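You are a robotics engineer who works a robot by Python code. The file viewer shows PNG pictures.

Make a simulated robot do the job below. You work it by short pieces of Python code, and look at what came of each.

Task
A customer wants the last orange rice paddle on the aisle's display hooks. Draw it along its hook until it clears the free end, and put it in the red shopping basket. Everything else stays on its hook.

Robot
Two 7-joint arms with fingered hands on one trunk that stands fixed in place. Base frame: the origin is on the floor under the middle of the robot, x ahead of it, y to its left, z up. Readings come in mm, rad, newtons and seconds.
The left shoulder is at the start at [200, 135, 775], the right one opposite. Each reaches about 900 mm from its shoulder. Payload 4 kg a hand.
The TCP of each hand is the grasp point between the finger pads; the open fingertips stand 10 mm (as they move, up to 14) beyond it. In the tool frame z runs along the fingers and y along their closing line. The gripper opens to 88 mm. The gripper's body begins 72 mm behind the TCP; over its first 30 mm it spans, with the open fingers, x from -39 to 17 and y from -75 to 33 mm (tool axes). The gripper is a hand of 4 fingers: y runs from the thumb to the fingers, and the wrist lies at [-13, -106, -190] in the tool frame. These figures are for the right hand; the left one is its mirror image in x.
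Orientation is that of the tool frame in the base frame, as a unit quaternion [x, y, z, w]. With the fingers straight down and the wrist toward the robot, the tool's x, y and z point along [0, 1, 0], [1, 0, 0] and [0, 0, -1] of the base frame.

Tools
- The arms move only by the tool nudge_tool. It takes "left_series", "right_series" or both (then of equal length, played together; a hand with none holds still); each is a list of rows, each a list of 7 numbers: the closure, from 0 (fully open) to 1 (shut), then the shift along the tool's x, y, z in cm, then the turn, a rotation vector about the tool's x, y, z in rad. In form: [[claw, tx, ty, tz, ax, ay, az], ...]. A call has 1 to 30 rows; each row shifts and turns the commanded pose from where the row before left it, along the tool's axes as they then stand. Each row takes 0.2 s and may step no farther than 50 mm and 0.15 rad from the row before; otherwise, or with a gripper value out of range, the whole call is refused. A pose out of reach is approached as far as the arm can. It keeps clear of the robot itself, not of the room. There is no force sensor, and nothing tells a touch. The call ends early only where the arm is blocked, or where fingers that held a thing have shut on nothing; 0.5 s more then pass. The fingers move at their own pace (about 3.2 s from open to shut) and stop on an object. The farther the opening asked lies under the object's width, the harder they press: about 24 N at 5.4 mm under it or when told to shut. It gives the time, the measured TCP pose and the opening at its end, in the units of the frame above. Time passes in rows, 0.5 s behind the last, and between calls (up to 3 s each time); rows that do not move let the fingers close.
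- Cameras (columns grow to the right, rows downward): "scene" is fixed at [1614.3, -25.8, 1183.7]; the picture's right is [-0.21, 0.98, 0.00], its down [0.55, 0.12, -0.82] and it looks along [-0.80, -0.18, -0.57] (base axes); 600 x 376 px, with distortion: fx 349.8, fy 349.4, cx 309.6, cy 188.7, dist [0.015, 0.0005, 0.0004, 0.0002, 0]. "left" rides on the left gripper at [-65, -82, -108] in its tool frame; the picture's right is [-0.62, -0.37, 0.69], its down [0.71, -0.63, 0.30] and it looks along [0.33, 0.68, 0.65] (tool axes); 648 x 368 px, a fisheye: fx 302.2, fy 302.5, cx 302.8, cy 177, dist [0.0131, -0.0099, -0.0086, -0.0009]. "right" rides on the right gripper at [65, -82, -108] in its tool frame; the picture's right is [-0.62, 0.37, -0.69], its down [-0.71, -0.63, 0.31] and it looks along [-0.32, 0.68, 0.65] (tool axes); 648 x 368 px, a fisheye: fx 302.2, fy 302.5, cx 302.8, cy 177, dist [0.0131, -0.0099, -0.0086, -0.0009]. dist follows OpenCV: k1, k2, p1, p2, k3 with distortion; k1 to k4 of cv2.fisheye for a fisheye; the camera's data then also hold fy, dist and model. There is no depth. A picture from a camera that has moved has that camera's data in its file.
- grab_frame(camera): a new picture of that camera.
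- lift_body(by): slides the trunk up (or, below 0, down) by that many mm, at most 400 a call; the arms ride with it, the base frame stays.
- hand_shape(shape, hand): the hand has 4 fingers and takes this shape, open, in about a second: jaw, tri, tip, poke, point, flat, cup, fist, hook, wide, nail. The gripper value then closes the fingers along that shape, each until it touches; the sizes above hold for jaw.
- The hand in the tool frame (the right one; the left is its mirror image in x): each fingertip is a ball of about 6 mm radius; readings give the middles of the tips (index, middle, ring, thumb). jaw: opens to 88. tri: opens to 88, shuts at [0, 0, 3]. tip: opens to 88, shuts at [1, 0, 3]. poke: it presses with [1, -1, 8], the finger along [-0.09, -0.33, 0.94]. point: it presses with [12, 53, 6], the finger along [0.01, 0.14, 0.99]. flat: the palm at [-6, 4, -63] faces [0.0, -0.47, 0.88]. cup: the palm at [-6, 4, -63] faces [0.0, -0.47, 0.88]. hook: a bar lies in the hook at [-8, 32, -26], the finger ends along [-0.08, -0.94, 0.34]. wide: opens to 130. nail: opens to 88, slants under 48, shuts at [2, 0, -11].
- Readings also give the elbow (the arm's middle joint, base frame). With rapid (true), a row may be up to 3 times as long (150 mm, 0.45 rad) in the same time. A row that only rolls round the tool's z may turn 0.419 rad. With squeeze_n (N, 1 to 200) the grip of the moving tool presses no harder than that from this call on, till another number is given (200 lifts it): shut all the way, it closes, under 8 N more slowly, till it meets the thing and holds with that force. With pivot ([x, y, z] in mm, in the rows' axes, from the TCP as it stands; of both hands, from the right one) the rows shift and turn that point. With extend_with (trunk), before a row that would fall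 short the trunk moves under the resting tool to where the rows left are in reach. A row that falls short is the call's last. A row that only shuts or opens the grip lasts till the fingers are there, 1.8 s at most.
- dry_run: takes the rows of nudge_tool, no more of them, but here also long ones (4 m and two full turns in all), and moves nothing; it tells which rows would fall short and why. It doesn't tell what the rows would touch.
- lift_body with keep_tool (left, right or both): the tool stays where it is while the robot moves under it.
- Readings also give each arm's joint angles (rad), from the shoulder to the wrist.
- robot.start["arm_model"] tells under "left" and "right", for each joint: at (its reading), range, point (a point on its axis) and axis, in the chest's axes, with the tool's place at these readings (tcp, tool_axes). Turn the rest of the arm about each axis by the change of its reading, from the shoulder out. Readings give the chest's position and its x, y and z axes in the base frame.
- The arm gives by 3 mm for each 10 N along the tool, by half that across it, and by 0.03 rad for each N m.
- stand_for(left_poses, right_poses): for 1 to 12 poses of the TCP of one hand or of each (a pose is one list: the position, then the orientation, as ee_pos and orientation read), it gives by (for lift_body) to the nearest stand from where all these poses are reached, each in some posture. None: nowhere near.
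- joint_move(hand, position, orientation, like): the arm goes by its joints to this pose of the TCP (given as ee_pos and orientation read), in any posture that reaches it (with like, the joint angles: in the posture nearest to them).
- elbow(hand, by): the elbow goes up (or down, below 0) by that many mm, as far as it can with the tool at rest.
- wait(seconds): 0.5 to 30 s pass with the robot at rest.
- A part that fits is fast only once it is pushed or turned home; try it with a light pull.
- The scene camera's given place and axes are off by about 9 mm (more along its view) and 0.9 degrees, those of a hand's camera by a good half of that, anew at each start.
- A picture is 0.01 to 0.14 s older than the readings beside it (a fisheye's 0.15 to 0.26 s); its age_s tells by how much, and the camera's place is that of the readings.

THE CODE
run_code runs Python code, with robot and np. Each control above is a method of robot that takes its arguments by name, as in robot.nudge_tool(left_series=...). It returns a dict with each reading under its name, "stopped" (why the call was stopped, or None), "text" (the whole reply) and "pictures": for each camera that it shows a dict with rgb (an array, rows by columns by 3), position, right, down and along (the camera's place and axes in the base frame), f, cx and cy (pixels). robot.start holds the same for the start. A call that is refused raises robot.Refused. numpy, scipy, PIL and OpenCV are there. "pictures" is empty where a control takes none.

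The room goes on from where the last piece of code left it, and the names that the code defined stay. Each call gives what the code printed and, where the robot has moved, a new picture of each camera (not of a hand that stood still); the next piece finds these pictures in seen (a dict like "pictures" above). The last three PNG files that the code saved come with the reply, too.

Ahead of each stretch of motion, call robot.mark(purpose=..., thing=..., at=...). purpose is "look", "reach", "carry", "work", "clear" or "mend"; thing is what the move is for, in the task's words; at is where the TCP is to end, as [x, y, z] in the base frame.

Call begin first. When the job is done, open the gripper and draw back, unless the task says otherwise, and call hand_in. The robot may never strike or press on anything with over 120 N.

Request:
begin()

```text
The code runs in /workdir/runs/start0.
clock: 0.0
left_ee_pos: [591.8, -114.5, 788.6]
left_orientation: [0.707, 0.707, -0.001, -0.001]
left_grip_width: 87.4
left_shape: jaw
left_fingertips: [[-4.9, 49.3, 2.4], [8.6, 50.2, 3.4], [22.9, 50.9, -0.1], [0.0, -49.8, 0.9]]
left_joint angles: [-1.845, 0.534, -1.496, 2.028, 0.478, 0.503, 0.171]
left_elbow: [182.9, -52.6, 1081.9]
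right_ee_pos: [348.5, -418.4, 723.7]
right_orientation: [0.707, 0.707, 0.0, -0.001]
right_grip_width: 87.5
right_shape: jaw
right_fingertips: [[4.8, 48.2, 2.3], [-8.1, 49.7, 2.5], [-23.3, 50.7, -0.1], [-0.4, -49.7, 0.5]]
right_joint angles: [1.208, 0.066, -0.229, 2.358, -2.217, -0.867, 1.031]
right_elbow: [212.8, -194.1, 1130.8]
trunk travel left (down, up): [-230.0, 540.0]
chest position: [201.2, -1.1, 775.9]
chest axes: [[1.0, 0.0004, -0.001], [-0.0004, 1.0, 0.0005], [0.001, -0.0005, 1.0]]
at 0 s; pictures: scene, right, left
```

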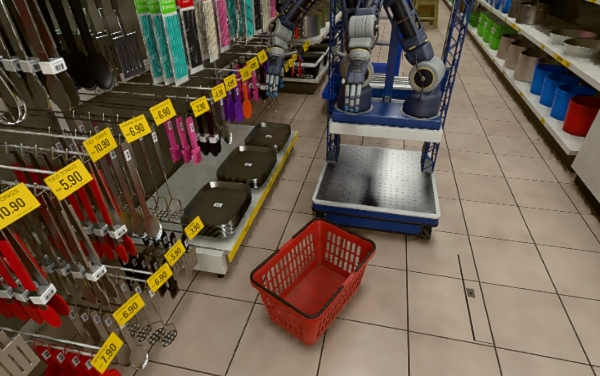

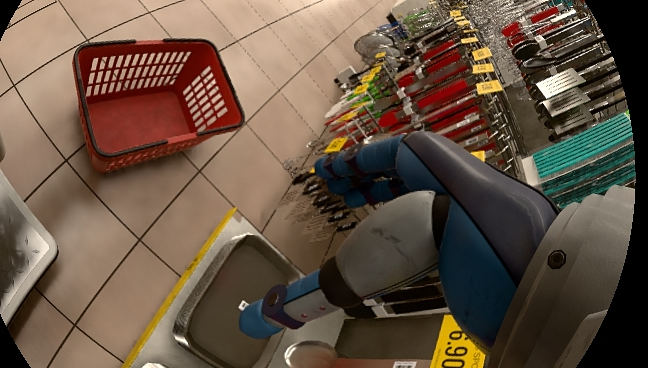

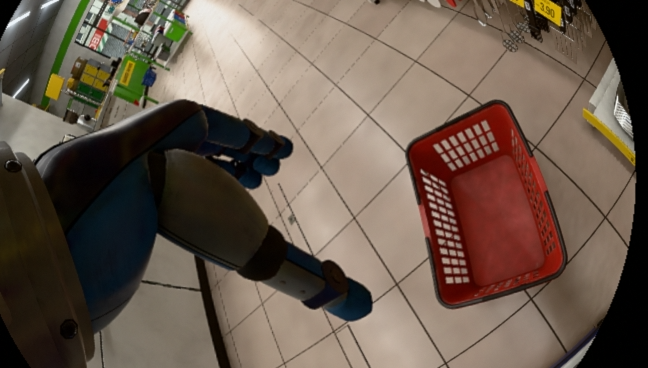

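```python
from PIL import Image
import cv2
print(robot.start.keys())
P=robot.start['pictures']
for k,v in P.items():
    print(k,{a:(b if a!='rgb' else b.shape) for a,b in v.items()})
print(robot.start['arm_model'])
def crop(p,box,s,name):
    im=Image.fromarray(p['rgb'].astype(np.uint8)).crop(box)
    im=im.resize((int(im.width*s),int(im.height*s)),Image.LANCZOS); im.save(name)
crop(P['scene'],(170,20,330,170),7,'a.png')
crop(P['right'],(200,200,520,368),4,'b.png')
crop(P['scene'],(0,0,600,376),2.5,'c.png')
```

```text
dict_keys(['stopped', 'text', 'clock', 'left_ee_pos', 'left_orientation', 'left_grip_width', 'left_shape', 'left_fingertips', 'left_joint angles', 'left_elbow', 'right_ee_pos', 'right_orientation', 'right_grip_width', 'right_shape', 'right_fingertips', 'right_joint angles', 'right_elbow', 'trunk travel left (down, up)', 'chest position', 'chest axes', 'pictures', 'arm_model'])
scene {'position': array([1614.3,  -25.8, 1183.7]), 'right': array([-0.213,  0.977,  0.   ]), 'down': array([ 0.5549,  0.121 , -0.8231]), 'along': array([-0.8042, -0.1754, -0.5679]), 'f': 349.8, 'cx': 309.6, 'cy': 188.7, 'fy': 349.4, 'dist': array([0.015 , 0.0005, 0.0004, 0.0002, 0.    ]), 'model': 'radial', 'age_s': 0.08, 'rgb': (376, 600, 3)}
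right {'position': array([ 266.6, -353.2,  832.6]), 'right': array([ 0.3696, -0.6203,  0.6918]), 'down': array([-0.6294, -0.7149, -0.3047]), 'along': array([ 0.6835, -0.3228, -0.6547]), 'f': 302.2, 'cx': 302.8, 'cy': 177.0, 'fy': 302.5, 'dist': array([ 0.0131, -0.0099, -0.0086, -0.0009]), 'model': 'fisheye', 'age_s': 0.219, 'rgb': (368, 648, 3)}
left {'position': array([ 512.9, -178.5,  897. ]), 'right': array([-0.3686, -0.6196, -0.693 ]), 'down': array([-0.6306,  0.7144, -0.3033]), 'along': array([ 0.6831,  0.3253, -0.654 ]), 'f': 302.2, 'cx': 302.8, 'cy': 177.0, 'fy': 302.5, 'dist': array([ 0.0131, -0.0099, -0.0086, -0.0009]), 'model': 'fisheye', 'age_s': 0.21, 'rgb': (368, 648, 3)}
{'left': {'at': [-1.84499, 0.5339, -1.49575, 2.02755, 0.47805, 0.503, 0.17191], 'range': [[-2.16421, 2.16421], [-1.46608, 2.05949], [-2.56563, 2.56563], [0.03491, 2.56563], [-2.86234, 2.86234], [-2.00713, 2.00713], [-3.00197, 3.00197]], 'point': [[-0.6, 135.3, -149.6], [-0.8, 135.4, 0.4], [-15.7, 82.4, 93.5], [-15.8, -53.4, 309.3], [87.7, -83.4, 295.1], [284.8, -101.3, 205.3], [327.0, -101.3, 149.4]], 'axis': [[-0.001, 0.0005, 1.0], [0.9626, -0.2708, 0.0011], [0.1387, 0.4895, -0.8609], [0.3041, 0.8062, 0.5074], [-0.907, 0.0823, 0.413], [0.1361, 0.9854, 0.1026], [-0.6026, 0.0001, 0.798]], 'slides': [False, False, False, False, False, False, False], 'tcp': [390.9, -114.0, 15.6], 'tool_axes': [[-0.0004, 1.0, -0.0005], [1.0, 0.0004, 0.001], [0.001, -0.0005, -1.0]]}, 'right': {'at': [1.20794, 0.06667, -0.22864, 2.35794, -2.21727, -0.86673, 1.03132], 'range': [[-2.16421, 2.16421], [-1.46608, 2.05949], [-2.56563, 2.56563], [0.03491, 2.56563], [-2.86234, 2.86234], [-2.00713, 2.00713], [-3.00197, 3.00197]], 'point': [[-0.6, -134.7, -149.5], [-0.8, -134.6, 0.5], [1.7, -141.3, 108.4], [12.3, -193.5, 357.8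], [24.4, -288.0, 305.2], [41.3, -430.2, 141.8], [83.5, -430.2, 85.9]], 'axis': [[0.001, -0.0005, -1.0], [0.9349, 0.355, 0.0007], [0.0227, -0.0618, 0.9978], [0.9908, 0.1343, -0.0142], [0.0779, -0.6544, -0.7522], [-0.6849, 0.5131, -0.5173], [0.6026, -0.0002, -0.798]], 'slides': [False, False, False, False, False, False, False], 'tcp': [147.4, -417.6, -47.9], 'tool_axes': [[-0.0004, 1.0, -0.0005], [1.0, 0.0004, 0.001], [0.001, -0.0005, -1.0]]}}
at 0 s; pictures: a.png, b.png, c.png
```

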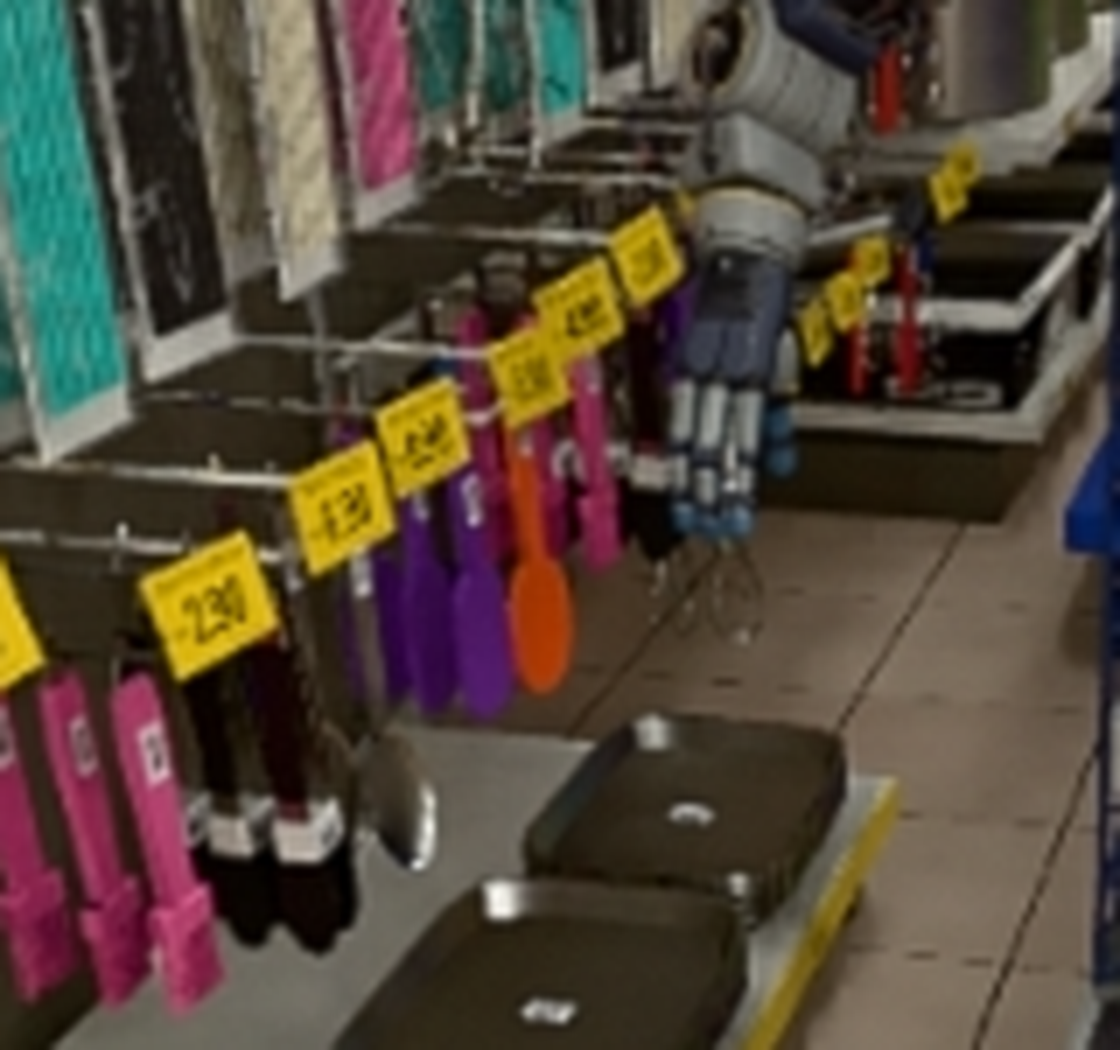

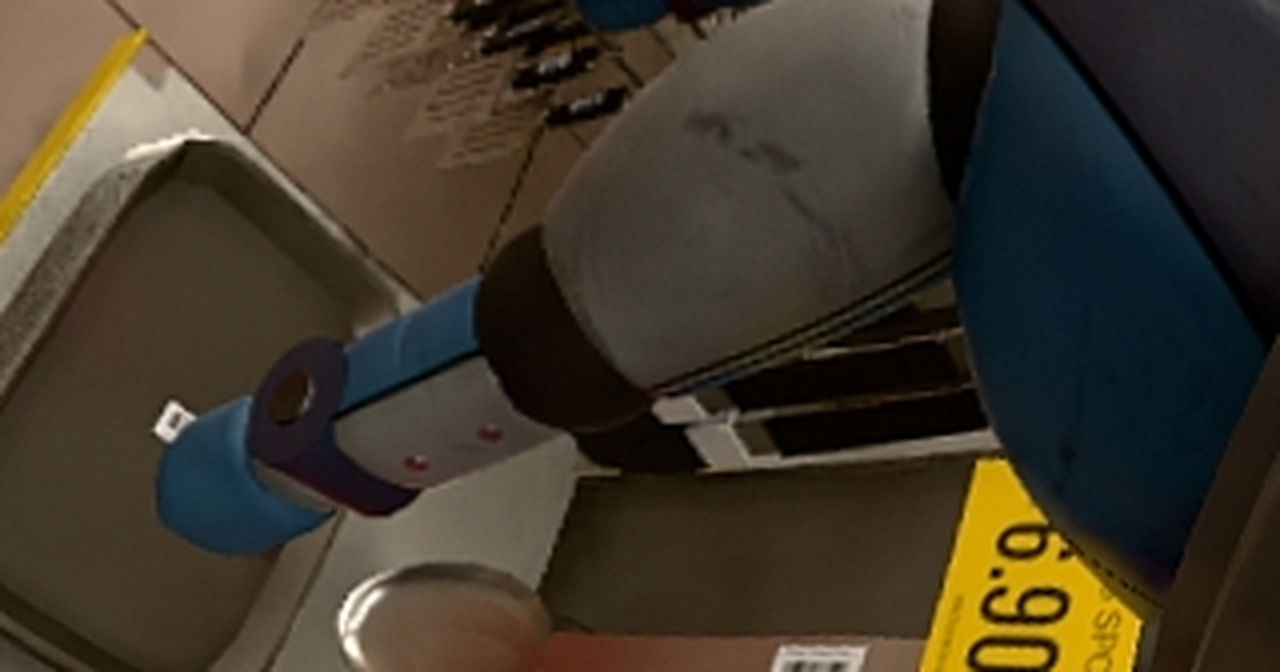

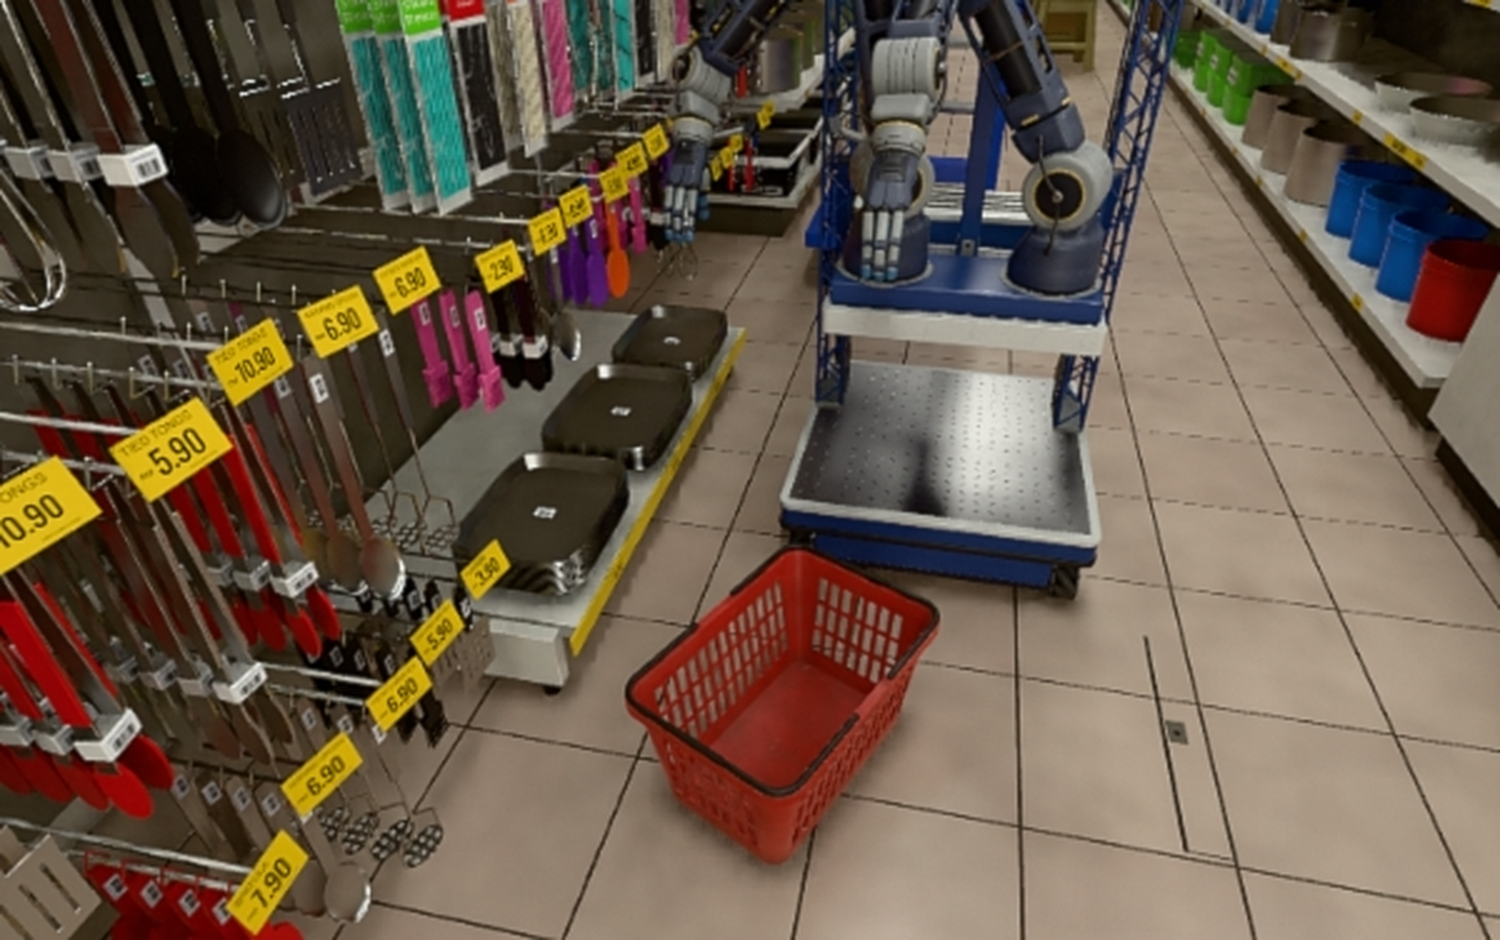

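```python
from scipy.spatial.transform import Rotation as Rot
def Kof(p): return np.array([[p['f'],0,p['cx']],[0,p.get('fy',p['f']),p['cy']],[0,0,1.]])
def Rof(p): return np.stack([p['right'],p['down'],p['along']],1)
def ray(p,u,v):
    pt=np.array([[[u,v]]],float)
    if p['model']=='fisheye':
        x=(u-p['cx'])/p['f']; y=(v-p['cy'])/p['fy']; td=np.hypot(x,y); k=p['dist']; t=td
        for i in range(30): t=td/(1+k[0]*t**2+k[1]*t**4+k[2]*t**6+k[3]*t**8)
        d=np.array([np.sin(t)*x/max(td,1e-9),np.sin(t)*y/max(td,1e-9),np.cos(t)])
    else:
        n=cv2.undistortPoints(pt,Kof(p),np.array(p['dist']))[0,0]; d=np.array([n[0],n[1],1])
    d=Rof(p)@d
    return np.array(p['position'],float),d/np.linalg.norm(d)
def proj(p,X):
    c=np.linalg.solve(Rof(p),(np.array(X,float)-p['position']))
    if p['model']=='fisheye':
        r=np.hypot(c[0],c[1]); t=np.arctan2(r,c[2]); k=p['dist']; td=t*(1+k[0]*t**2+k[1]*t**4+k[2]*t**6+k[3]*t**8)
        return np.array([p['cx']+p['f']*td*c[0]/r,p['cy']+p['fy']*td*c[1]/r])
    return cv2.projectPoints(c.reshape(1,1,3),np.zeros(3),np.zeros(3),Kof(p),np.array(p['dist']))[0][0,0]
def tri(*rays):
    A=np.zeros((3,3));b=np.zeros(3)
    for o,d in rays:
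        M=np.eye(3)-np.outer(d,d);A+=M;b+=M@o
    X=np.linalg.solve(A,b)
    return X.round(1),[round(float(np.linalg.norm(np.cross(X-o,d))),1) for o,d in rays]
def onp(r,ax,val):
    o,d=r; return (o+d*(val-o[ax])/d[ax]).round(1)
S=P['scene'];Rr=P['right'];L=P['left']
np.set_printoptions(suppress=True,precision=3)
# basket corners
for s,r,l in [((319,219),(90,160),(566,272)),((376,244),(76,44),(442,307)),((313,318),(213,40),(406,148)),((250,279),(245,123),(503,99))]:
    print(tri(ray(S,*s),ray(Rr,*r),ray(L,*l)))
for y in (-500,-550,-600,-650):
    print(y,onp(ray(S,247.5,119),1,y),onp(ray(S,244,80),1,y),onp(ray(S,246,74),1,y),onp(ray(S,218.5,92),1,y),onp(ray(Rr,456,350),1,y))
crop(P['scene'],(215,50,285,130),14,'a.png')
crop(P['right'],(300,0,648,368),3,'b.png')
crop(P['left'],(400,0,648,368),3,'c.png')
```

```text
(array([ 478.7, -230.6,  227.5]), [3.3, 7.2, 8.0])
(array([606. ,  12.9, 251.8]), [1.5, 3.0, 3.4])
(array([ 970.2, -156.8,  248.4]), [1.4, 4.2, 3.2])
(array([ 856.5, -407.9,  237.3]), [5.4, 3.1, 3.4])
-500 [ 498.8 -500.   670.1] [ 492.4 -500.   809.8] [ 469.4 -500.   823.4] [ 690.  -500.   834.9] [ 322.6 -500.   780.6]
-550 [ 381.2 -550.   615.9] [ 374.2 -550.   770.3] [ 348.7 -550.   785.4] [ 592.5 -550.   798.1] [ 341.7 -550.   762.9]
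-600 [ 263.6 -600.   561.8] [ 255.9 -600.   730.9] [ 228.  -600.   747.5] [ 495.1 -600.   761.3] [ 360.7 -600.   745.2]
-650 [ 146.  -650.   507.6] [ 137.6 -650.   691.5] [ 107.3 -650.   709.5] [ 397.6 -650.   724.5] [ 379.8 -650.   727.5]
at 0 s; pictures: a.png, b.png, c.png
```

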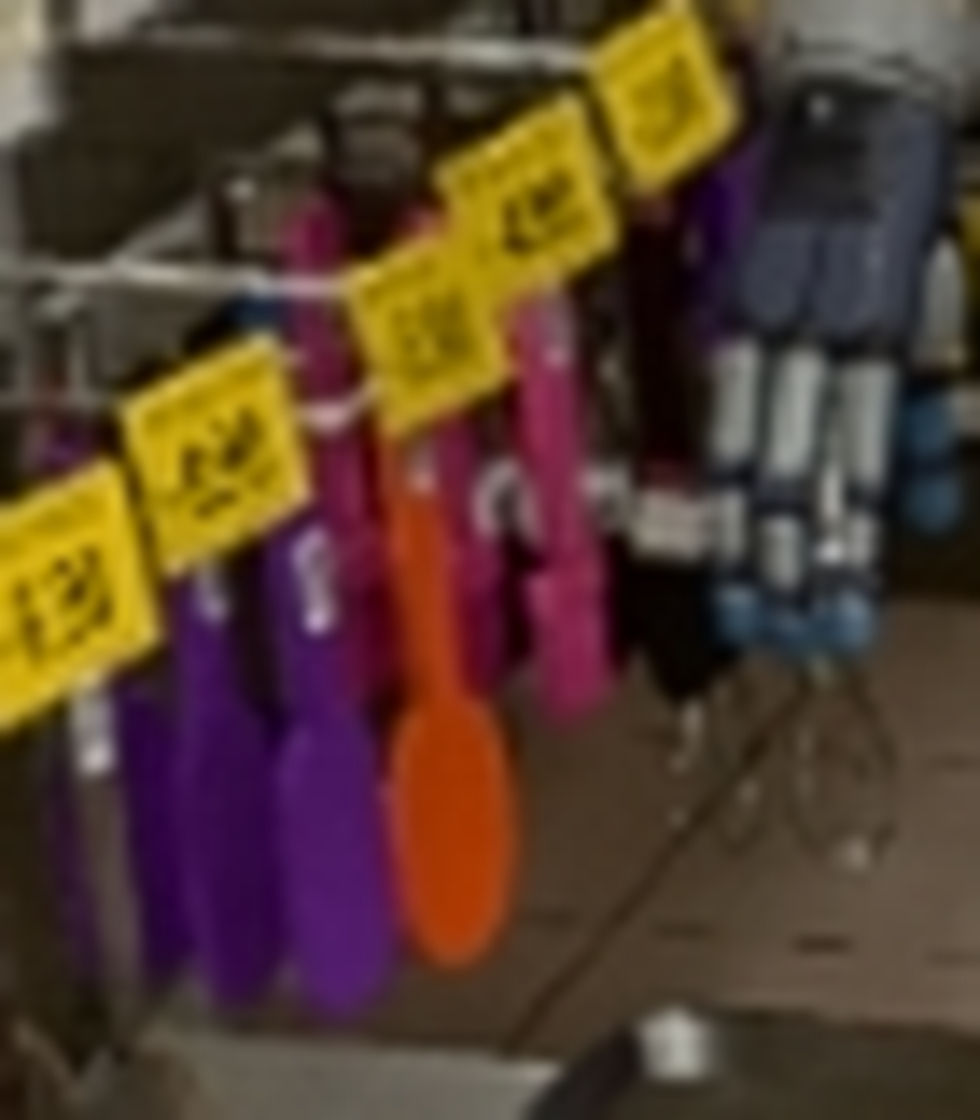

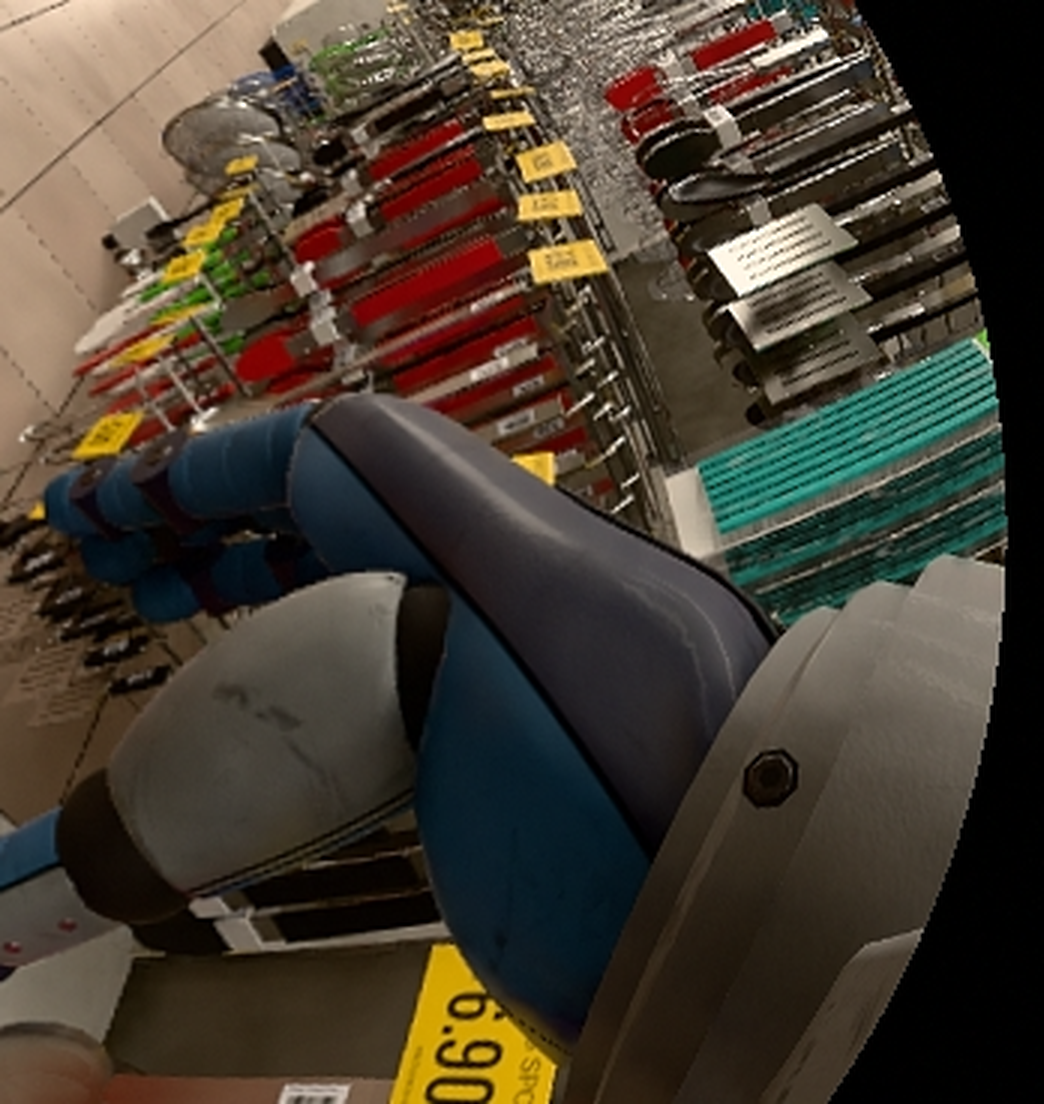

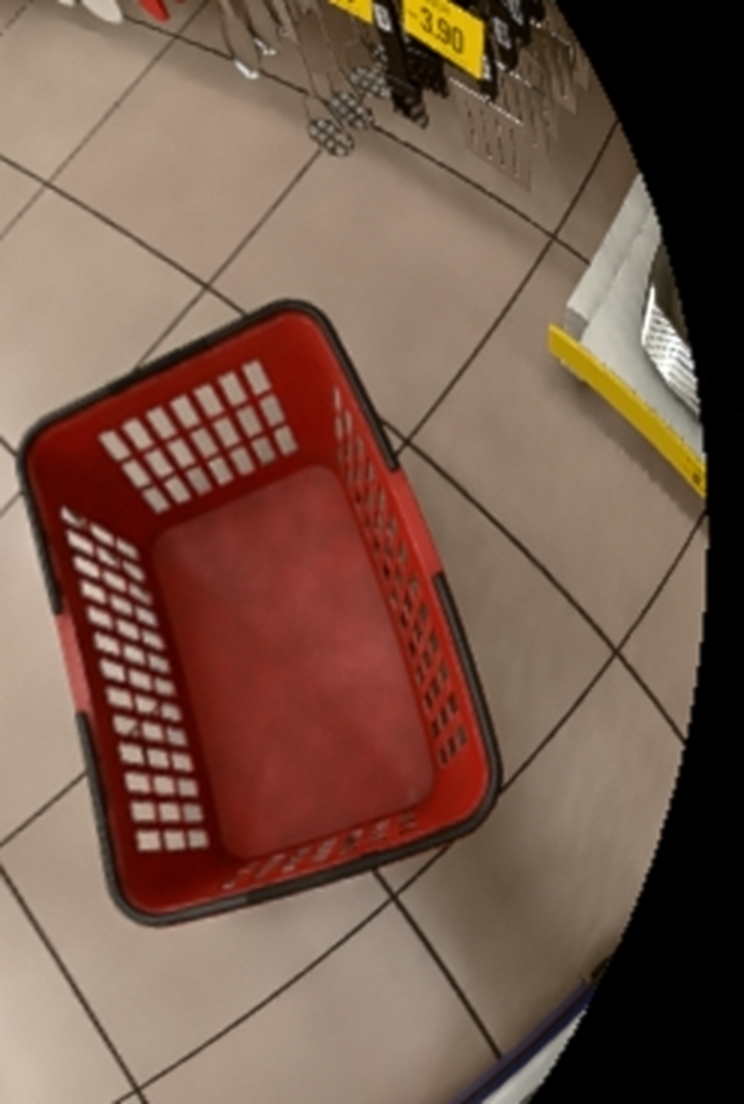

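```python
# floor lines
for uv in [(408.5,375),(407,240),(227,372),(257,304),(500,375),(456,225)]:
    print(uv,onp(ray(S,*uv),2,0))
print('shelf corner',tri(ray(S,229,256),ray(Rr,235,208),ray(L,583,109)))
tags=[(9,205),(68,179),(100,144),(135,128),(163,112),(200,107),(218.5,92),(230.5,82.5),(246,74),(253,64.5),(262,57)]
for z in (700,725,750):
    print(z,[tuple(onp(ray(S,*t),2,z)[:2]) for t in tags])
for uv in [(489,87),(483,68),(482,53),(469,40),(478,156)]:
    for t in tags[:5]:
        X,e=tri(ray(S,*t),ray(Rr,*uv))
        if e[0]<12: print(uv,t,X,e)
print(proj(S,[348.5+50,-418.4-8,721]),proj(S,[348.5-50,-418.4,721]),proj(S,[591.8+50,-114.5+8,786]))
```

```text
(408.5, 375) [942.3 166.6   0. ]
(407, 240) [269.7 170.    0. ]
(227, 372) [1062.8 -431.5    0. ]
(257, 304) [ 782.4 -424.     0. ]
(500, 375) [875.1 464.5   0. ]
(456, 225) [ 99.8 417.8   0. ]
shelf corner (array([ 698.2, -558.1,  155.1]), [2.0, 3.5, 4.3])
700 [(np.float64(1137.0), np.float64(-824.9)), (np.float64(1016.6), np.float64(-779.3)), (np.float64(833.0), np.float64(-833.5)), (np.float64(711.0), np.float64(-801.6)), (np.float64(570.4), np.float64(-787.1)), (np.float64(498.1), np.float64(-681.2)), (np.float64(332.6), np.float64(-683.3)), (np.float64(208.6), np.float64(-683.7)), (np.float64(77.2), np.float64(-662.5)), (np.float64(-80.9), np.float64(-685.4)), (np.float64(-228.9), np.float64(-688.2))]
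725 [(np.float64(1161.7), np.float64(-783.6)), (np.float64(1047.5), np.float64(-740.3)), (np.float64(873.4), np.float64(-791.8)), (np.float64(757.7), np.float64(-761.5)), (np.float64(624.4), np.float64(-747.7)), (np.float64(555.8), np.float64(-647.4)), (np.float64(398.9), np.float64(-649.4)), (np.float64(281.3), np.float64(-649.7)), (np.float64(156.6), np.float64(-629.6)), (np.float64(6.7), np.float64(-651.3)), (np.float64(-133.6), np.float64(-654.0))]
750 [(np.float64(1186.3), np.float64(-742.3)), (np.float64(1078.4), np.float64(-701.4)), (np.float64(913.8), np.float64(-750.0)), (np.float64(804.4), np.float64(-721.4)), (np.float64(678.3), np.float64(-708.4)), (np.float64(613.5), np.float64(-613.5)), (np.float64(465.1), np.float64(-615.4)), (np.float64(353.9), np.float64(-615.7)), (np.float64(236.1), np.float64(-596.6)), (np.float64(94.3), np.float64(-617.2)), (np.float64(-38.4), np.float64(-619.7))]
(489, 87) (100, 144) [ 989.7 -672.9  802.4] [5.4, 5.4]
(489, 87) (135, 128) [ 904.9 -636.   807.2] [3.4, 3.4]
(489, 87) (163, 112) [ 823.2 -602.1  815.1] [2.1, 2.1]
(483, 68) (100, 144) [1022.2 -637.5  815.5] [1.7, 1.7]
(483, 68) (135, 128) [ 937.5 -606.2  818.5] [2.8, 2.8]
(483, 68) (163, 112) [ 855.  -577.3  824.7] [7.4, 7.4]
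(482, 53) (100, 144) [1048.4 -610.2  831.3] [2.1, 2.1]
(482, 53) (135, 128) [ 964.2 -583.1  832.6] [3.1, 3.1]
(482, 53) (163, 112) [ 881.5 -557.9  836.9] [7.5, 7.5]
(469, 40) (9, 205) [1256.4 -623.3  815.3] [5.8, 5.8]
(469, 40) (68, 179) [1161.3 -596.1  814.6] [2.5, 2.5]
(478, 156) (100, 144) [ 882.2 -780.9  724.8] [5.8, 5.8]
(478, 156) (135, 128) [ 799.  -723.9  740.8] [6.6, 6.6]
(478, 156) (163, 112) [ 721.8 -672.9  759.2] [11.4, 11.4]
[274.257  97.406] [283.602  88.867] [353.581 112.75 ]
at 0 s; pictures: none, as the robot has not moved
```

```python
last=robot.start
def pose(r=None):
    r=r or last
    return np.array(r['right_ee_pos'],float),Rot.from_quat(r['right_orientation'])
def rows_from(poses,claws,p0,R0):
    rows=[]
    for (p,R),c in zip(poses,claws):
        d=R0.inv().apply(np.array(p)-p0)/10; a=(R0.inv()*R).as_rotvec()
        rows.append([float(c),*map(float,d),*map(float,a)]); p0=np.array(p,float);R0=R
    return rows
def ease(n,ramp=0.3):
    t=(np.arange(n)+.5)/n; v=np.minimum(1,np.minimum(t,1-t)/ramp); s=np.cumsum(v); return s/s[-1]
def line(p0,R0,p1,R1,n):
    rv=(R0.inv()*R1).as_rotvec()
    return [(p0+(np.array(p1,float)-p0)*s,R0*Rot.from_rotvec(rv*s)) for s in ease(n)]
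def Rax(y,z):
    z=np.array(z,float);z/=np.linalg.norm(z);y=np.array(y,float);y-=z*(y@z);y/=np.linalg.norm(y)
    return Rot.from_matrix(np.stack([np.cross(y,z),y,z],1))
Rg=Rax([1,0,0],[0,-1,0])
p0,R0=pose()
ps=line(p0,R0,[150,-500,635],Rg,16)+line(np.array([150,-500,635.]),Rg,[135,-660,630],Rg,6)
rows=rows_from(ps,[0]*len(ps),p0,R0)
print(robot.dry_run(right_series=rows)['text'])
Rn=Rax([-1,0,0],[0,-1,0])
for R in (Rg,Rn):
    print(robot.stand_for(right_poses=[[135,-660,630,*R.as_quat()],[135,-520,640,*R.as_quat()]])['text'])
print(robot.stand_for(right_poses=[[728,-195,40,*R0.as_quat()]])['text'])
```

```text
right hand would fall short: row 6, 7, 8, 9, 10, 11, 12, 13, 14, 15 (row 6: joint 4 at its end (1 is at the shoulder); short by 17.0 mm and 0.122 rad; another posture of the arm reaches the last pose; with extend_with the robot looks for a place from which the rows are in reach)
right fingertips at the last pose, as now bent (base frame): [[184.0, -662.0, 628.0], [185.0, -663.0, 642.0], [185.0, -660.0, 656.0], [85.0, -661.0, 632.0]]
by: 0.0
by: 100.0
by: -200.0
at 0 s; pictures: scene
```

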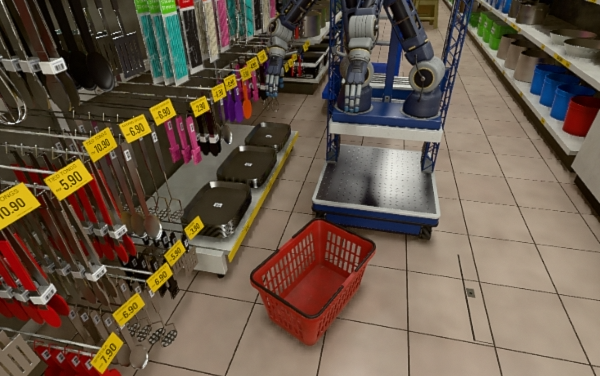

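```python
AM=robot.start['arm_model']['right']
q_at=np.array(AM['at']);PT=np.array(AM['point']);AX=np.array(AM['axis']);RG=np.array(AM['range'])
def fk(q,chest=(201.2,-1.1,775.9)):
    R=np.eye(3);t=np.zeros(3);pts=[]
    for i in range(7):
        pts.append(R@PT[i]+t)
        Ri=Rot.from_rotvec(AX[i]/np.linalg.norm(AX[i])*(q[i]-q_at[i])).as_matrix()
        t=t+R@(PT[i]-Ri@PT[i]);R=R@Ri
    return R@np.array(AM['tcp'])+t+chest,R@np.array(AM['tool_axes']).T,np.array(pts)+chest
p,R,pts=fk(q_at);print(p,pts)
for q4 in (0.035,1,2,2.358,2.565):
    q=q_at.copy();q[3]=q4;_,_,pts=fk(q);print(q4,np.linalg.norm(pts[5]-pts[1]))
from scipy.optimize import least_squares
def ik(p,R,q0,chest=(201.2,-1.1,775.9),w=2):
    def f(q):
        a,b,_=fk(q,chest)
        return np.r_[a-p,300*Rot.from_matrix(b@R.as_matrix().T).as_rotvec(),w*(q-q0)]
    s=least_squares(f,np.clip(q0,RG[:,0]+.021,RG[:,1]-.021),bounds=(RG[:,0]+.02,RG[:,1]-.02))
    return s.x,np.linalg.norm(s.fun[:6])
q=q_at
for p,R in ps:
    q,e=ik(p,R,q);_,_,pts=fk(q);print(p.round(),q.round(2),round(e,1),pts[3].round(),pts[5].round(),np.linalg.norm(pts[5]-pts[1]).round())
```

```text
[ 348.6 -418.7  728. ] [[ 200.6 -135.8  626.4]
 [ 200.4 -135.7  776.4]
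 [ 202.9 -142.4  884.3]
 [ 213.5 -194.6 1133.7]
 [ 225.6 -289.1 1081.1]
 [ 242.5 -431.3  917.7]
 [ 284.7 -431.3  861.8]]
0.035 681.2662851689877
1 632.6371625959217
2 431.1490878196566
2.358 330.31148448696337
2.565 267.2601465582511
[ 347. -419.  723.] [ 1.21  0.07 -0.23  2.37 -2.2  -0.85  1.  ] 0.0 [ 214. -196. 1133.] [ 241. -429.  913.] 326.0
[ 341. -421.  720.] [ 1.22  0.06 -0.24  2.39 -2.17 -0.82  0.93] 0.0 [ 212. -193. 1134.] [ 235. -423.  911.] 319.0
[ 332. -425.  716.] [ 1.24  0.04 -0.25  2.43 -2.12 -0.77  0.81] 0.0 [ 209. -188. 1135.] [ 226. -413.  906.] 307.0
[ 319. -431.  711.] [ 1.26  0.03 -0.27  2.49 -2.01 -0.72  0.62] 0.0 [ 205. -182. 1136.] [ 213. -399.  898.] 291.0
[ 302. -437.  703.] [ 1.3   0.03 -0.29  2.55 -1.85 -0.69  0.34] 3.5 [ 202. -182. 1136.] [ 197. -386.  887.] 273.0
[ 285. -445.  695.] [ 1.35  0.07 -0.32  2.55 -1.74 -0.72  0.09] 21.4 [ 202. -196. 1134.] [ 177. -389.  877.] 273.0
[ 267. -452.  687.] [ 1.42  0.13 -0.35  2.55 -1.63 -0.8  -0.18] 37.5 [ 199. -217. 1129.] [ 152. -391.  862.] 273.0
[ 249. -459.  679.] [ 1.51  0.22 -0.38  2.55 -1.52 -0.93 -0.45] 50.4 [ 193. -248. 1121.] [ 124. -390.  840.] 273.0
[ 232. -466.  671.] [ 1.62  0.35 -0.39  2.55 -1.44 -1.11 -0.73] 58.5 [ 178. -289. 1104.] [  93. -385.  809.] 273.0
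[ 214. -474.  664.] [ 1.74  0.5  -0.39  2.55 -1.39 -1.31 -1.02] 60.0 [ 153. -333. 1076.] [  65. -373.  769.] 273.0
[ 196. -481.  656.] [ 1.84  0.66 -0.37  2.55 -1.35 -1.52 -1.29] 53.7 [ 121. -372. 1039.] [  47. -356.  726.] 273.0
[ 180. -488.  648.] [ 1.92  0.8  -0.34  2.55 -1.34 -1.68 -1.53] 40.7 [  93. -398. 1002.] [  40. -339.  690.] 273.0
[ 167. -493.  642.] [ 1.96  0.89 -0.32  2.55 -1.34 -1.79 -1.68] 26.7 [  76. -412.  975.] [  39. -327.  667.] 273.0
[ 157. -497.  638.] [ 1.98  0.95 -0.31  2.55 -1.34 -1.86 -1.78] 15.0 [  66. -418.  959.] [  39. -319.  654.] 273.0
[ 152. -499.  636.] [ 1.99  0.97 -0.3   2.55 -1.34 -1.9  -1.84] 7.4 [  60. -421.  950.] [  40. -315.  647.] 273.0
[ 150. -500.  635.] [ 1.99  0.98 -0.3   2.55 -1.34 -1.91 -1.86] 4.8 [  59. -422.  947.] [  40. -314.  645.] 273.0
[ 149. -511.  635.] [ 1.98  0.97 -0.29  2.54 -1.31 -1.9  -1.83] 0.0 [  64. -422.  952.] [  43. -321.  647.] 275.0
[ 146. -542.  634.] [ 1.96  0.94 -0.26  2.46 -1.23 -1.85 -1.73] 0.0 [  74. -422.  959.] [  40. -352.  646.] 299.0
[ 142. -580.  632.] [ 1.93  0.93 -0.22  2.36 -1.16 -1.79 -1.63] 0.0 [  83. -424.  962.] [  37. -390.  645.] 330.0
[ 139. -618.  631.] [ 1.91  0.94 -0.2   2.25 -1.1  -1.73 -1.53] 0.0 [  89. -427.  961.] [  33. -428.  644.] 362.0
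[ 136. -649.  630.] [ 1.9   0.95 -0.18  2.15 -1.07 -1.67 -1.46] 0.0 [  93. -431.  957.] [  30. -460.  643.] 390.0
[ 135. -660.  630.] [ 1.89  0.95 -0.17  2.12 -1.06 -1.66 -1.44] 0.0 [  94. -432.  955.] [  29. -470.  643.] 399.0
at 0 s; pictures: none, as the robot has not moved
```

```python
def bez(pts,s):
    pts=[np.array(p,float) for p in pts]
    while len(pts)>1: pts=[a+(b-a)*s for a,b in zip(pts,pts[1:])]
    return pts[0]
def check(ps,q,chest=(201.2,-1.1,775.9),show=True):
    for p,R in ps:
        q,e=ik(p,R,q,chest);_,_,pts=fk(q,chest)
        if show: print(p.round(),q.round(2),round(e,1),pts[3].round(),pts[5].round(),np.linalg.norm(pts[5]-pts[1]).round())
    return q
p0,R0=pose(); rv=(R0.inv()*Rg).as_rotvec()
ps=[(bez([p0,[170,-480,700],[125,-545,645],[135,-525,635]],s),R0*Rot.from_rotvec(rv*s)) for s in ease(18)]
check(ps,q_at)
rows=rows_from(ps,[0]*len(ps),p0,R0)
print(np.abs(np.array(rows)).max(0))
print(robot.dry_run(right_series=rows)['text'])
```

```text
[ 345. -420.  723.] [ 1.22  0.07 -0.23  2.37 -2.21 -0.86  1.  ] 0.0 [ 214. -197. 1133.] [ 239. -430.  913.] 327.0
[ 333. -424.  722.] [ 1.24  0.07 -0.25  2.38 -2.2  -0.85  0.94] 0.0 [ 211. -195. 1134.] [ 227. -428.  912.] 323.0
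[ 315. -431.  719.] [ 1.27  0.06 -0.28  2.4  -2.17 -0.84  0.83] 0.0 [ 208. -194. 1134.] [ 209. -424.  909.] 317.0
[ 291. -440.  714.] [ 1.32  0.06 -0.31  2.43 -2.13 -0.82  0.67] 0.0 [ 203. -194. 1134.] [ 185. -418.  903.] 310.0
[ 263. -452.  708.] [ 1.38  0.08 -0.36  2.45 -2.04 -0.82  0.44] 0.0 [ 199. -200. 1133.] [ 158. -411.  894.] 302.0
[ 234. -466.  700.] [ 1.46  0.12 -0.4   2.48 -1.92 -0.84  0.16] 0.0 [ 194. -212. 1131.] [ 128. -402.  879.] 294.0
[ 209. -479.  691.] [ 1.53  0.17 -0.43  2.5  -1.78 -0.88 -0.13] 0.0 [ 189. -231. 1126.] [ 103. -393.  861.] 288.0
[ 188. -491.  683.] [ 1.6   0.25 -0.45  2.51 -1.65 -0.96 -0.39] 0.0 [ 181. -255. 1118.] [  82. -385.  841.] 283.0
[ 171. -502.  674.] [ 1.67  0.33 -0.46  2.52 -1.53 -1.07 -0.64] 0.0 [ 170. -282. 1107.] [  65. -377.  818.] 280.0
[ 157. -512.  666.] [ 1.73  0.43 -0.45  2.53 -1.44 -1.19 -0.85] 0.0 [ 155. -310. 1091.] [  52. -370.  792.] 278.0
[ 147. -519.  658.] [ 1.79  0.52 -0.43  2.53 -1.37 -1.33 -1.05] 0.0 [ 139. -337. 1072.] [  41. -363.  766.] 277.0
[ 140. -525.  651.] [ 1.85  0.63 -0.4   2.53 -1.32 -1.46 -1.23] 0.0 [ 120. -361. 1049.] [  34. -356.  739.] 279.0
[ 136. -528.  645.] [ 1.9   0.73 -0.37  2.52 -1.29 -1.59 -1.39] 0.0 [ 101. -382. 1023.] [  30. -350.  711.] 282.0
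[ 134. -529.  640.] [ 1.94  0.81 -0.34  2.51 -1.28 -1.7  -1.53] 0.0 [  85. -397. 1000.] [  28. -344.  687.] 285.0
[ 134. -528.  638.] [ 1.97  0.87 -0.31  2.5  -1.28 -1.77 -1.63] 0.0 [  74. -406.  981.] [  28. -340.  670.] 288.0
[ 134. -527.  636.] [ 1.99  0.92 -0.29  2.49 -1.29 -1.83 -1.7 ] 0.0 [  66. -412.  968.] [  28. -338.  657.] 291.0
[ 135. -525.  635.] [ 2.    0.94 -0.28  2.48 -1.3  -1.86 -1.75] 0.0 [  62. -415.  960.] [  29. -336.  650.] 292.0
[ 135. -525.  635.] [ 2.    0.95 -0.28  2.48 -1.3  -1.87 -1.76] 0.0 [  60. -416.  957.] [  29. -335.  648.] 293.0
[0.    1.109 2.919 1.368 0.    0.124 0.   ]
every row is in reach
right fingertips at the last pose, as now bent (base frame): [[184.0, -527.0, 632.0], [185.0, -528.0, 646.0], [185.0, -525.0, 660.0], [85.0, -526.0, 637.0]]
at 0 s; pictures: scene
```

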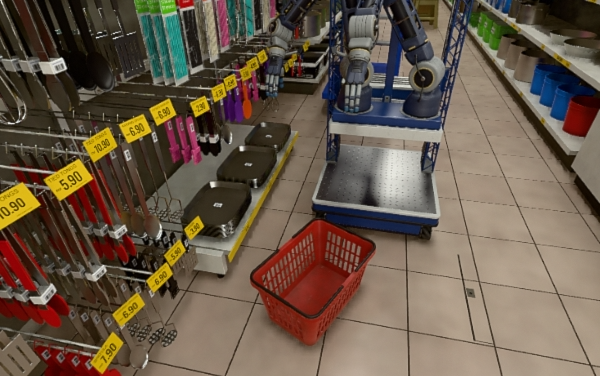

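```python
print('spoon',tri(ray(S,227,135),ray(Rr,311,357)))
print('brush label',tri(ray(S,214,140),ray(Rr,370,301)),tri(ray(S,203.5,139),ray(Rr,380,310)))
print('tag corner',tri(ray(S,214.3,102.3),ray(Rr,444,315)))
```

```text
spoon (array([ 365.7, -656.4,  525.9]), [1.4, 1.4])
brush label (array([ 471.8, -670.5,  564.9]), [12.8, 12.8]) (array([ 476. , -710. ,  563.7]), [8.5, 8.5])
tag corner (array([ 429.7, -659.1,  698.7]), [4.4, 4.4])
at 0 s; pictures: none, as the robot has not moved
```

```python
robot.mark(purpose="reach",thing="orange rice paddle",at=[135,-525,635])
last=robot.nudge_tool(right_series=rows)
print(last['text'])
```

```text
clock: 4.5
left_ee_pos: [591.4, -115.0, 788.9]
left_orientation: [0.707, 0.707, 0.0, -0.001]
left_grip_width: 87.4
left_shape: jaw
left_fingertips: [[-4.9, 49.3, 2.4], [8.6, 50.2, 3.4], [22.9, 50.9, -0.1], [0.0, -49.8, 0.9]]
left_joint angles: [-1.847, 0.534, -1.497, 2.026, 0.476, 0.506, 0.173]
left_elbow: [182.9, -52.6, 1081.9]
right_ee_pos: [135.6, -524.7, 637.1]
right_orientation: [0.501, 0.5, -0.499, 0.5]
right_grip_width: 87.7
right_shape: jaw
right_fingertips: [[4.8, 48.2, 2.3], [-8.1, 49.7, 2.5], [-23.3, 50.7, -0.1], [-0.4, -49.7, 0.5]]
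right_joint angles: [1.981, 0.937, -0.3, 2.487, -1.297, -1.878, -1.745]
right_elbow: [65.3, -415.0, 957.2]
right joints allow a turn about the tool's z of: [0.349, -0.349]
trunk travel left (down, up): [-230.0, 540.0]
chest position: [201.0, -1.3, 775.7]
chest axes: [[1.0, 0.0, -0.0007], [0.0, 1.0, 0.0006], [0.0007, -0.0006, 1.0]]
at 4 s; pictures: scene, right
```

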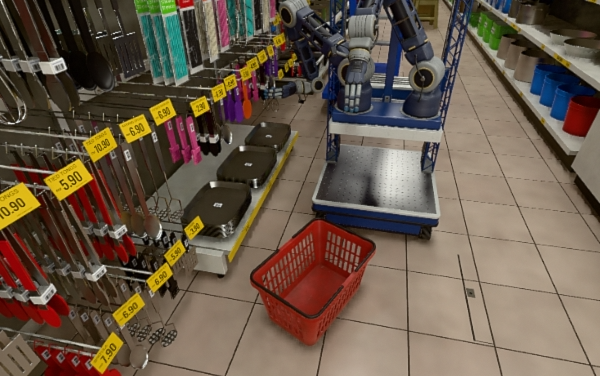

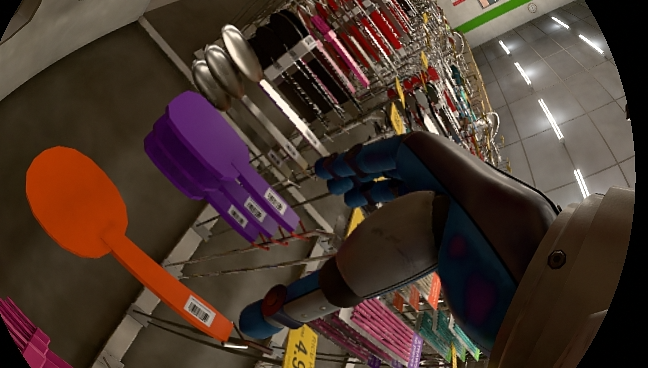

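```python
A1=seen['right'];S1=seen['scene']
def avg(cam,n=6):
    fr=[robot.grab_frame(camera=cam)['pictures'][cam] for i in range(n)]
    p=dict(fr[-1]);p['rgb']=np.mean([f['rgb'].astype(float) for f in fr],0).astype(np.uint8);return p
A1=avg('right');S1=avg('scene')
def rect(p,look,f,w,h,name,up=(0,0,1),gamma=0.75):
    a=np.array(look,float)-p['position'];a/=np.linalg.norm(a);r=np.cross(a,up);r/=np.linalg.norm(r);d=np.cross(a,r)
    u,v=np.meshgrid(np.arange(w)-w/2,np.arange(h)-h/2)
    D=u[...,None]*r+v[...,None]*d+f*a
    c=D@np.linalg.inv(Rof(p)).T
    rr=np.hypot(c[...,0],c[...,1]);k=p['dist']
    if p['model']=='fisheye':
        t=np.arctan2(rr,c[...,2]);td=t*(1+k[0]*t**2+k[1]*t**4+k[2]*t**6+k[3]*t**8)
    else:
        t=rr/c[...,2];td=t*(1+k[0]*t**2+k[1]*t**4)
    mx=(p['cx']+p['f']*td*c[...,0]/rr).astype(np.float32);my=(p['cy']+p['fy']*td*c[...,1]/rr).astype(np.float32)
    im=cv2.remap(p['rgb'],mx,my,cv2.INTER_CUBIC);im=(255*(im/255.)**gamma).astype(np.uint8)
    Image.fromarray(im).save(name)
    return dict(position=p['position'],right=r,down=d,along=a,f=f,fy=f,cx=w/2,cy=h/2,dist=np.zeros(5),model='radial',rgb=im)
V1=rect(A1,[140,-650,630],900,900,1000,'a.png')
V1b=rect(A1,[140,-670,710],2400,1100,800,'b.png')
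VS=rect(S1,[140,-650,640],4500,1000,1000,'c.png')
print(A1['position'])
```

```text
[  53.9 -417.4  570.7]
at 4 s; pictures: a.png, b.png, c.png
```

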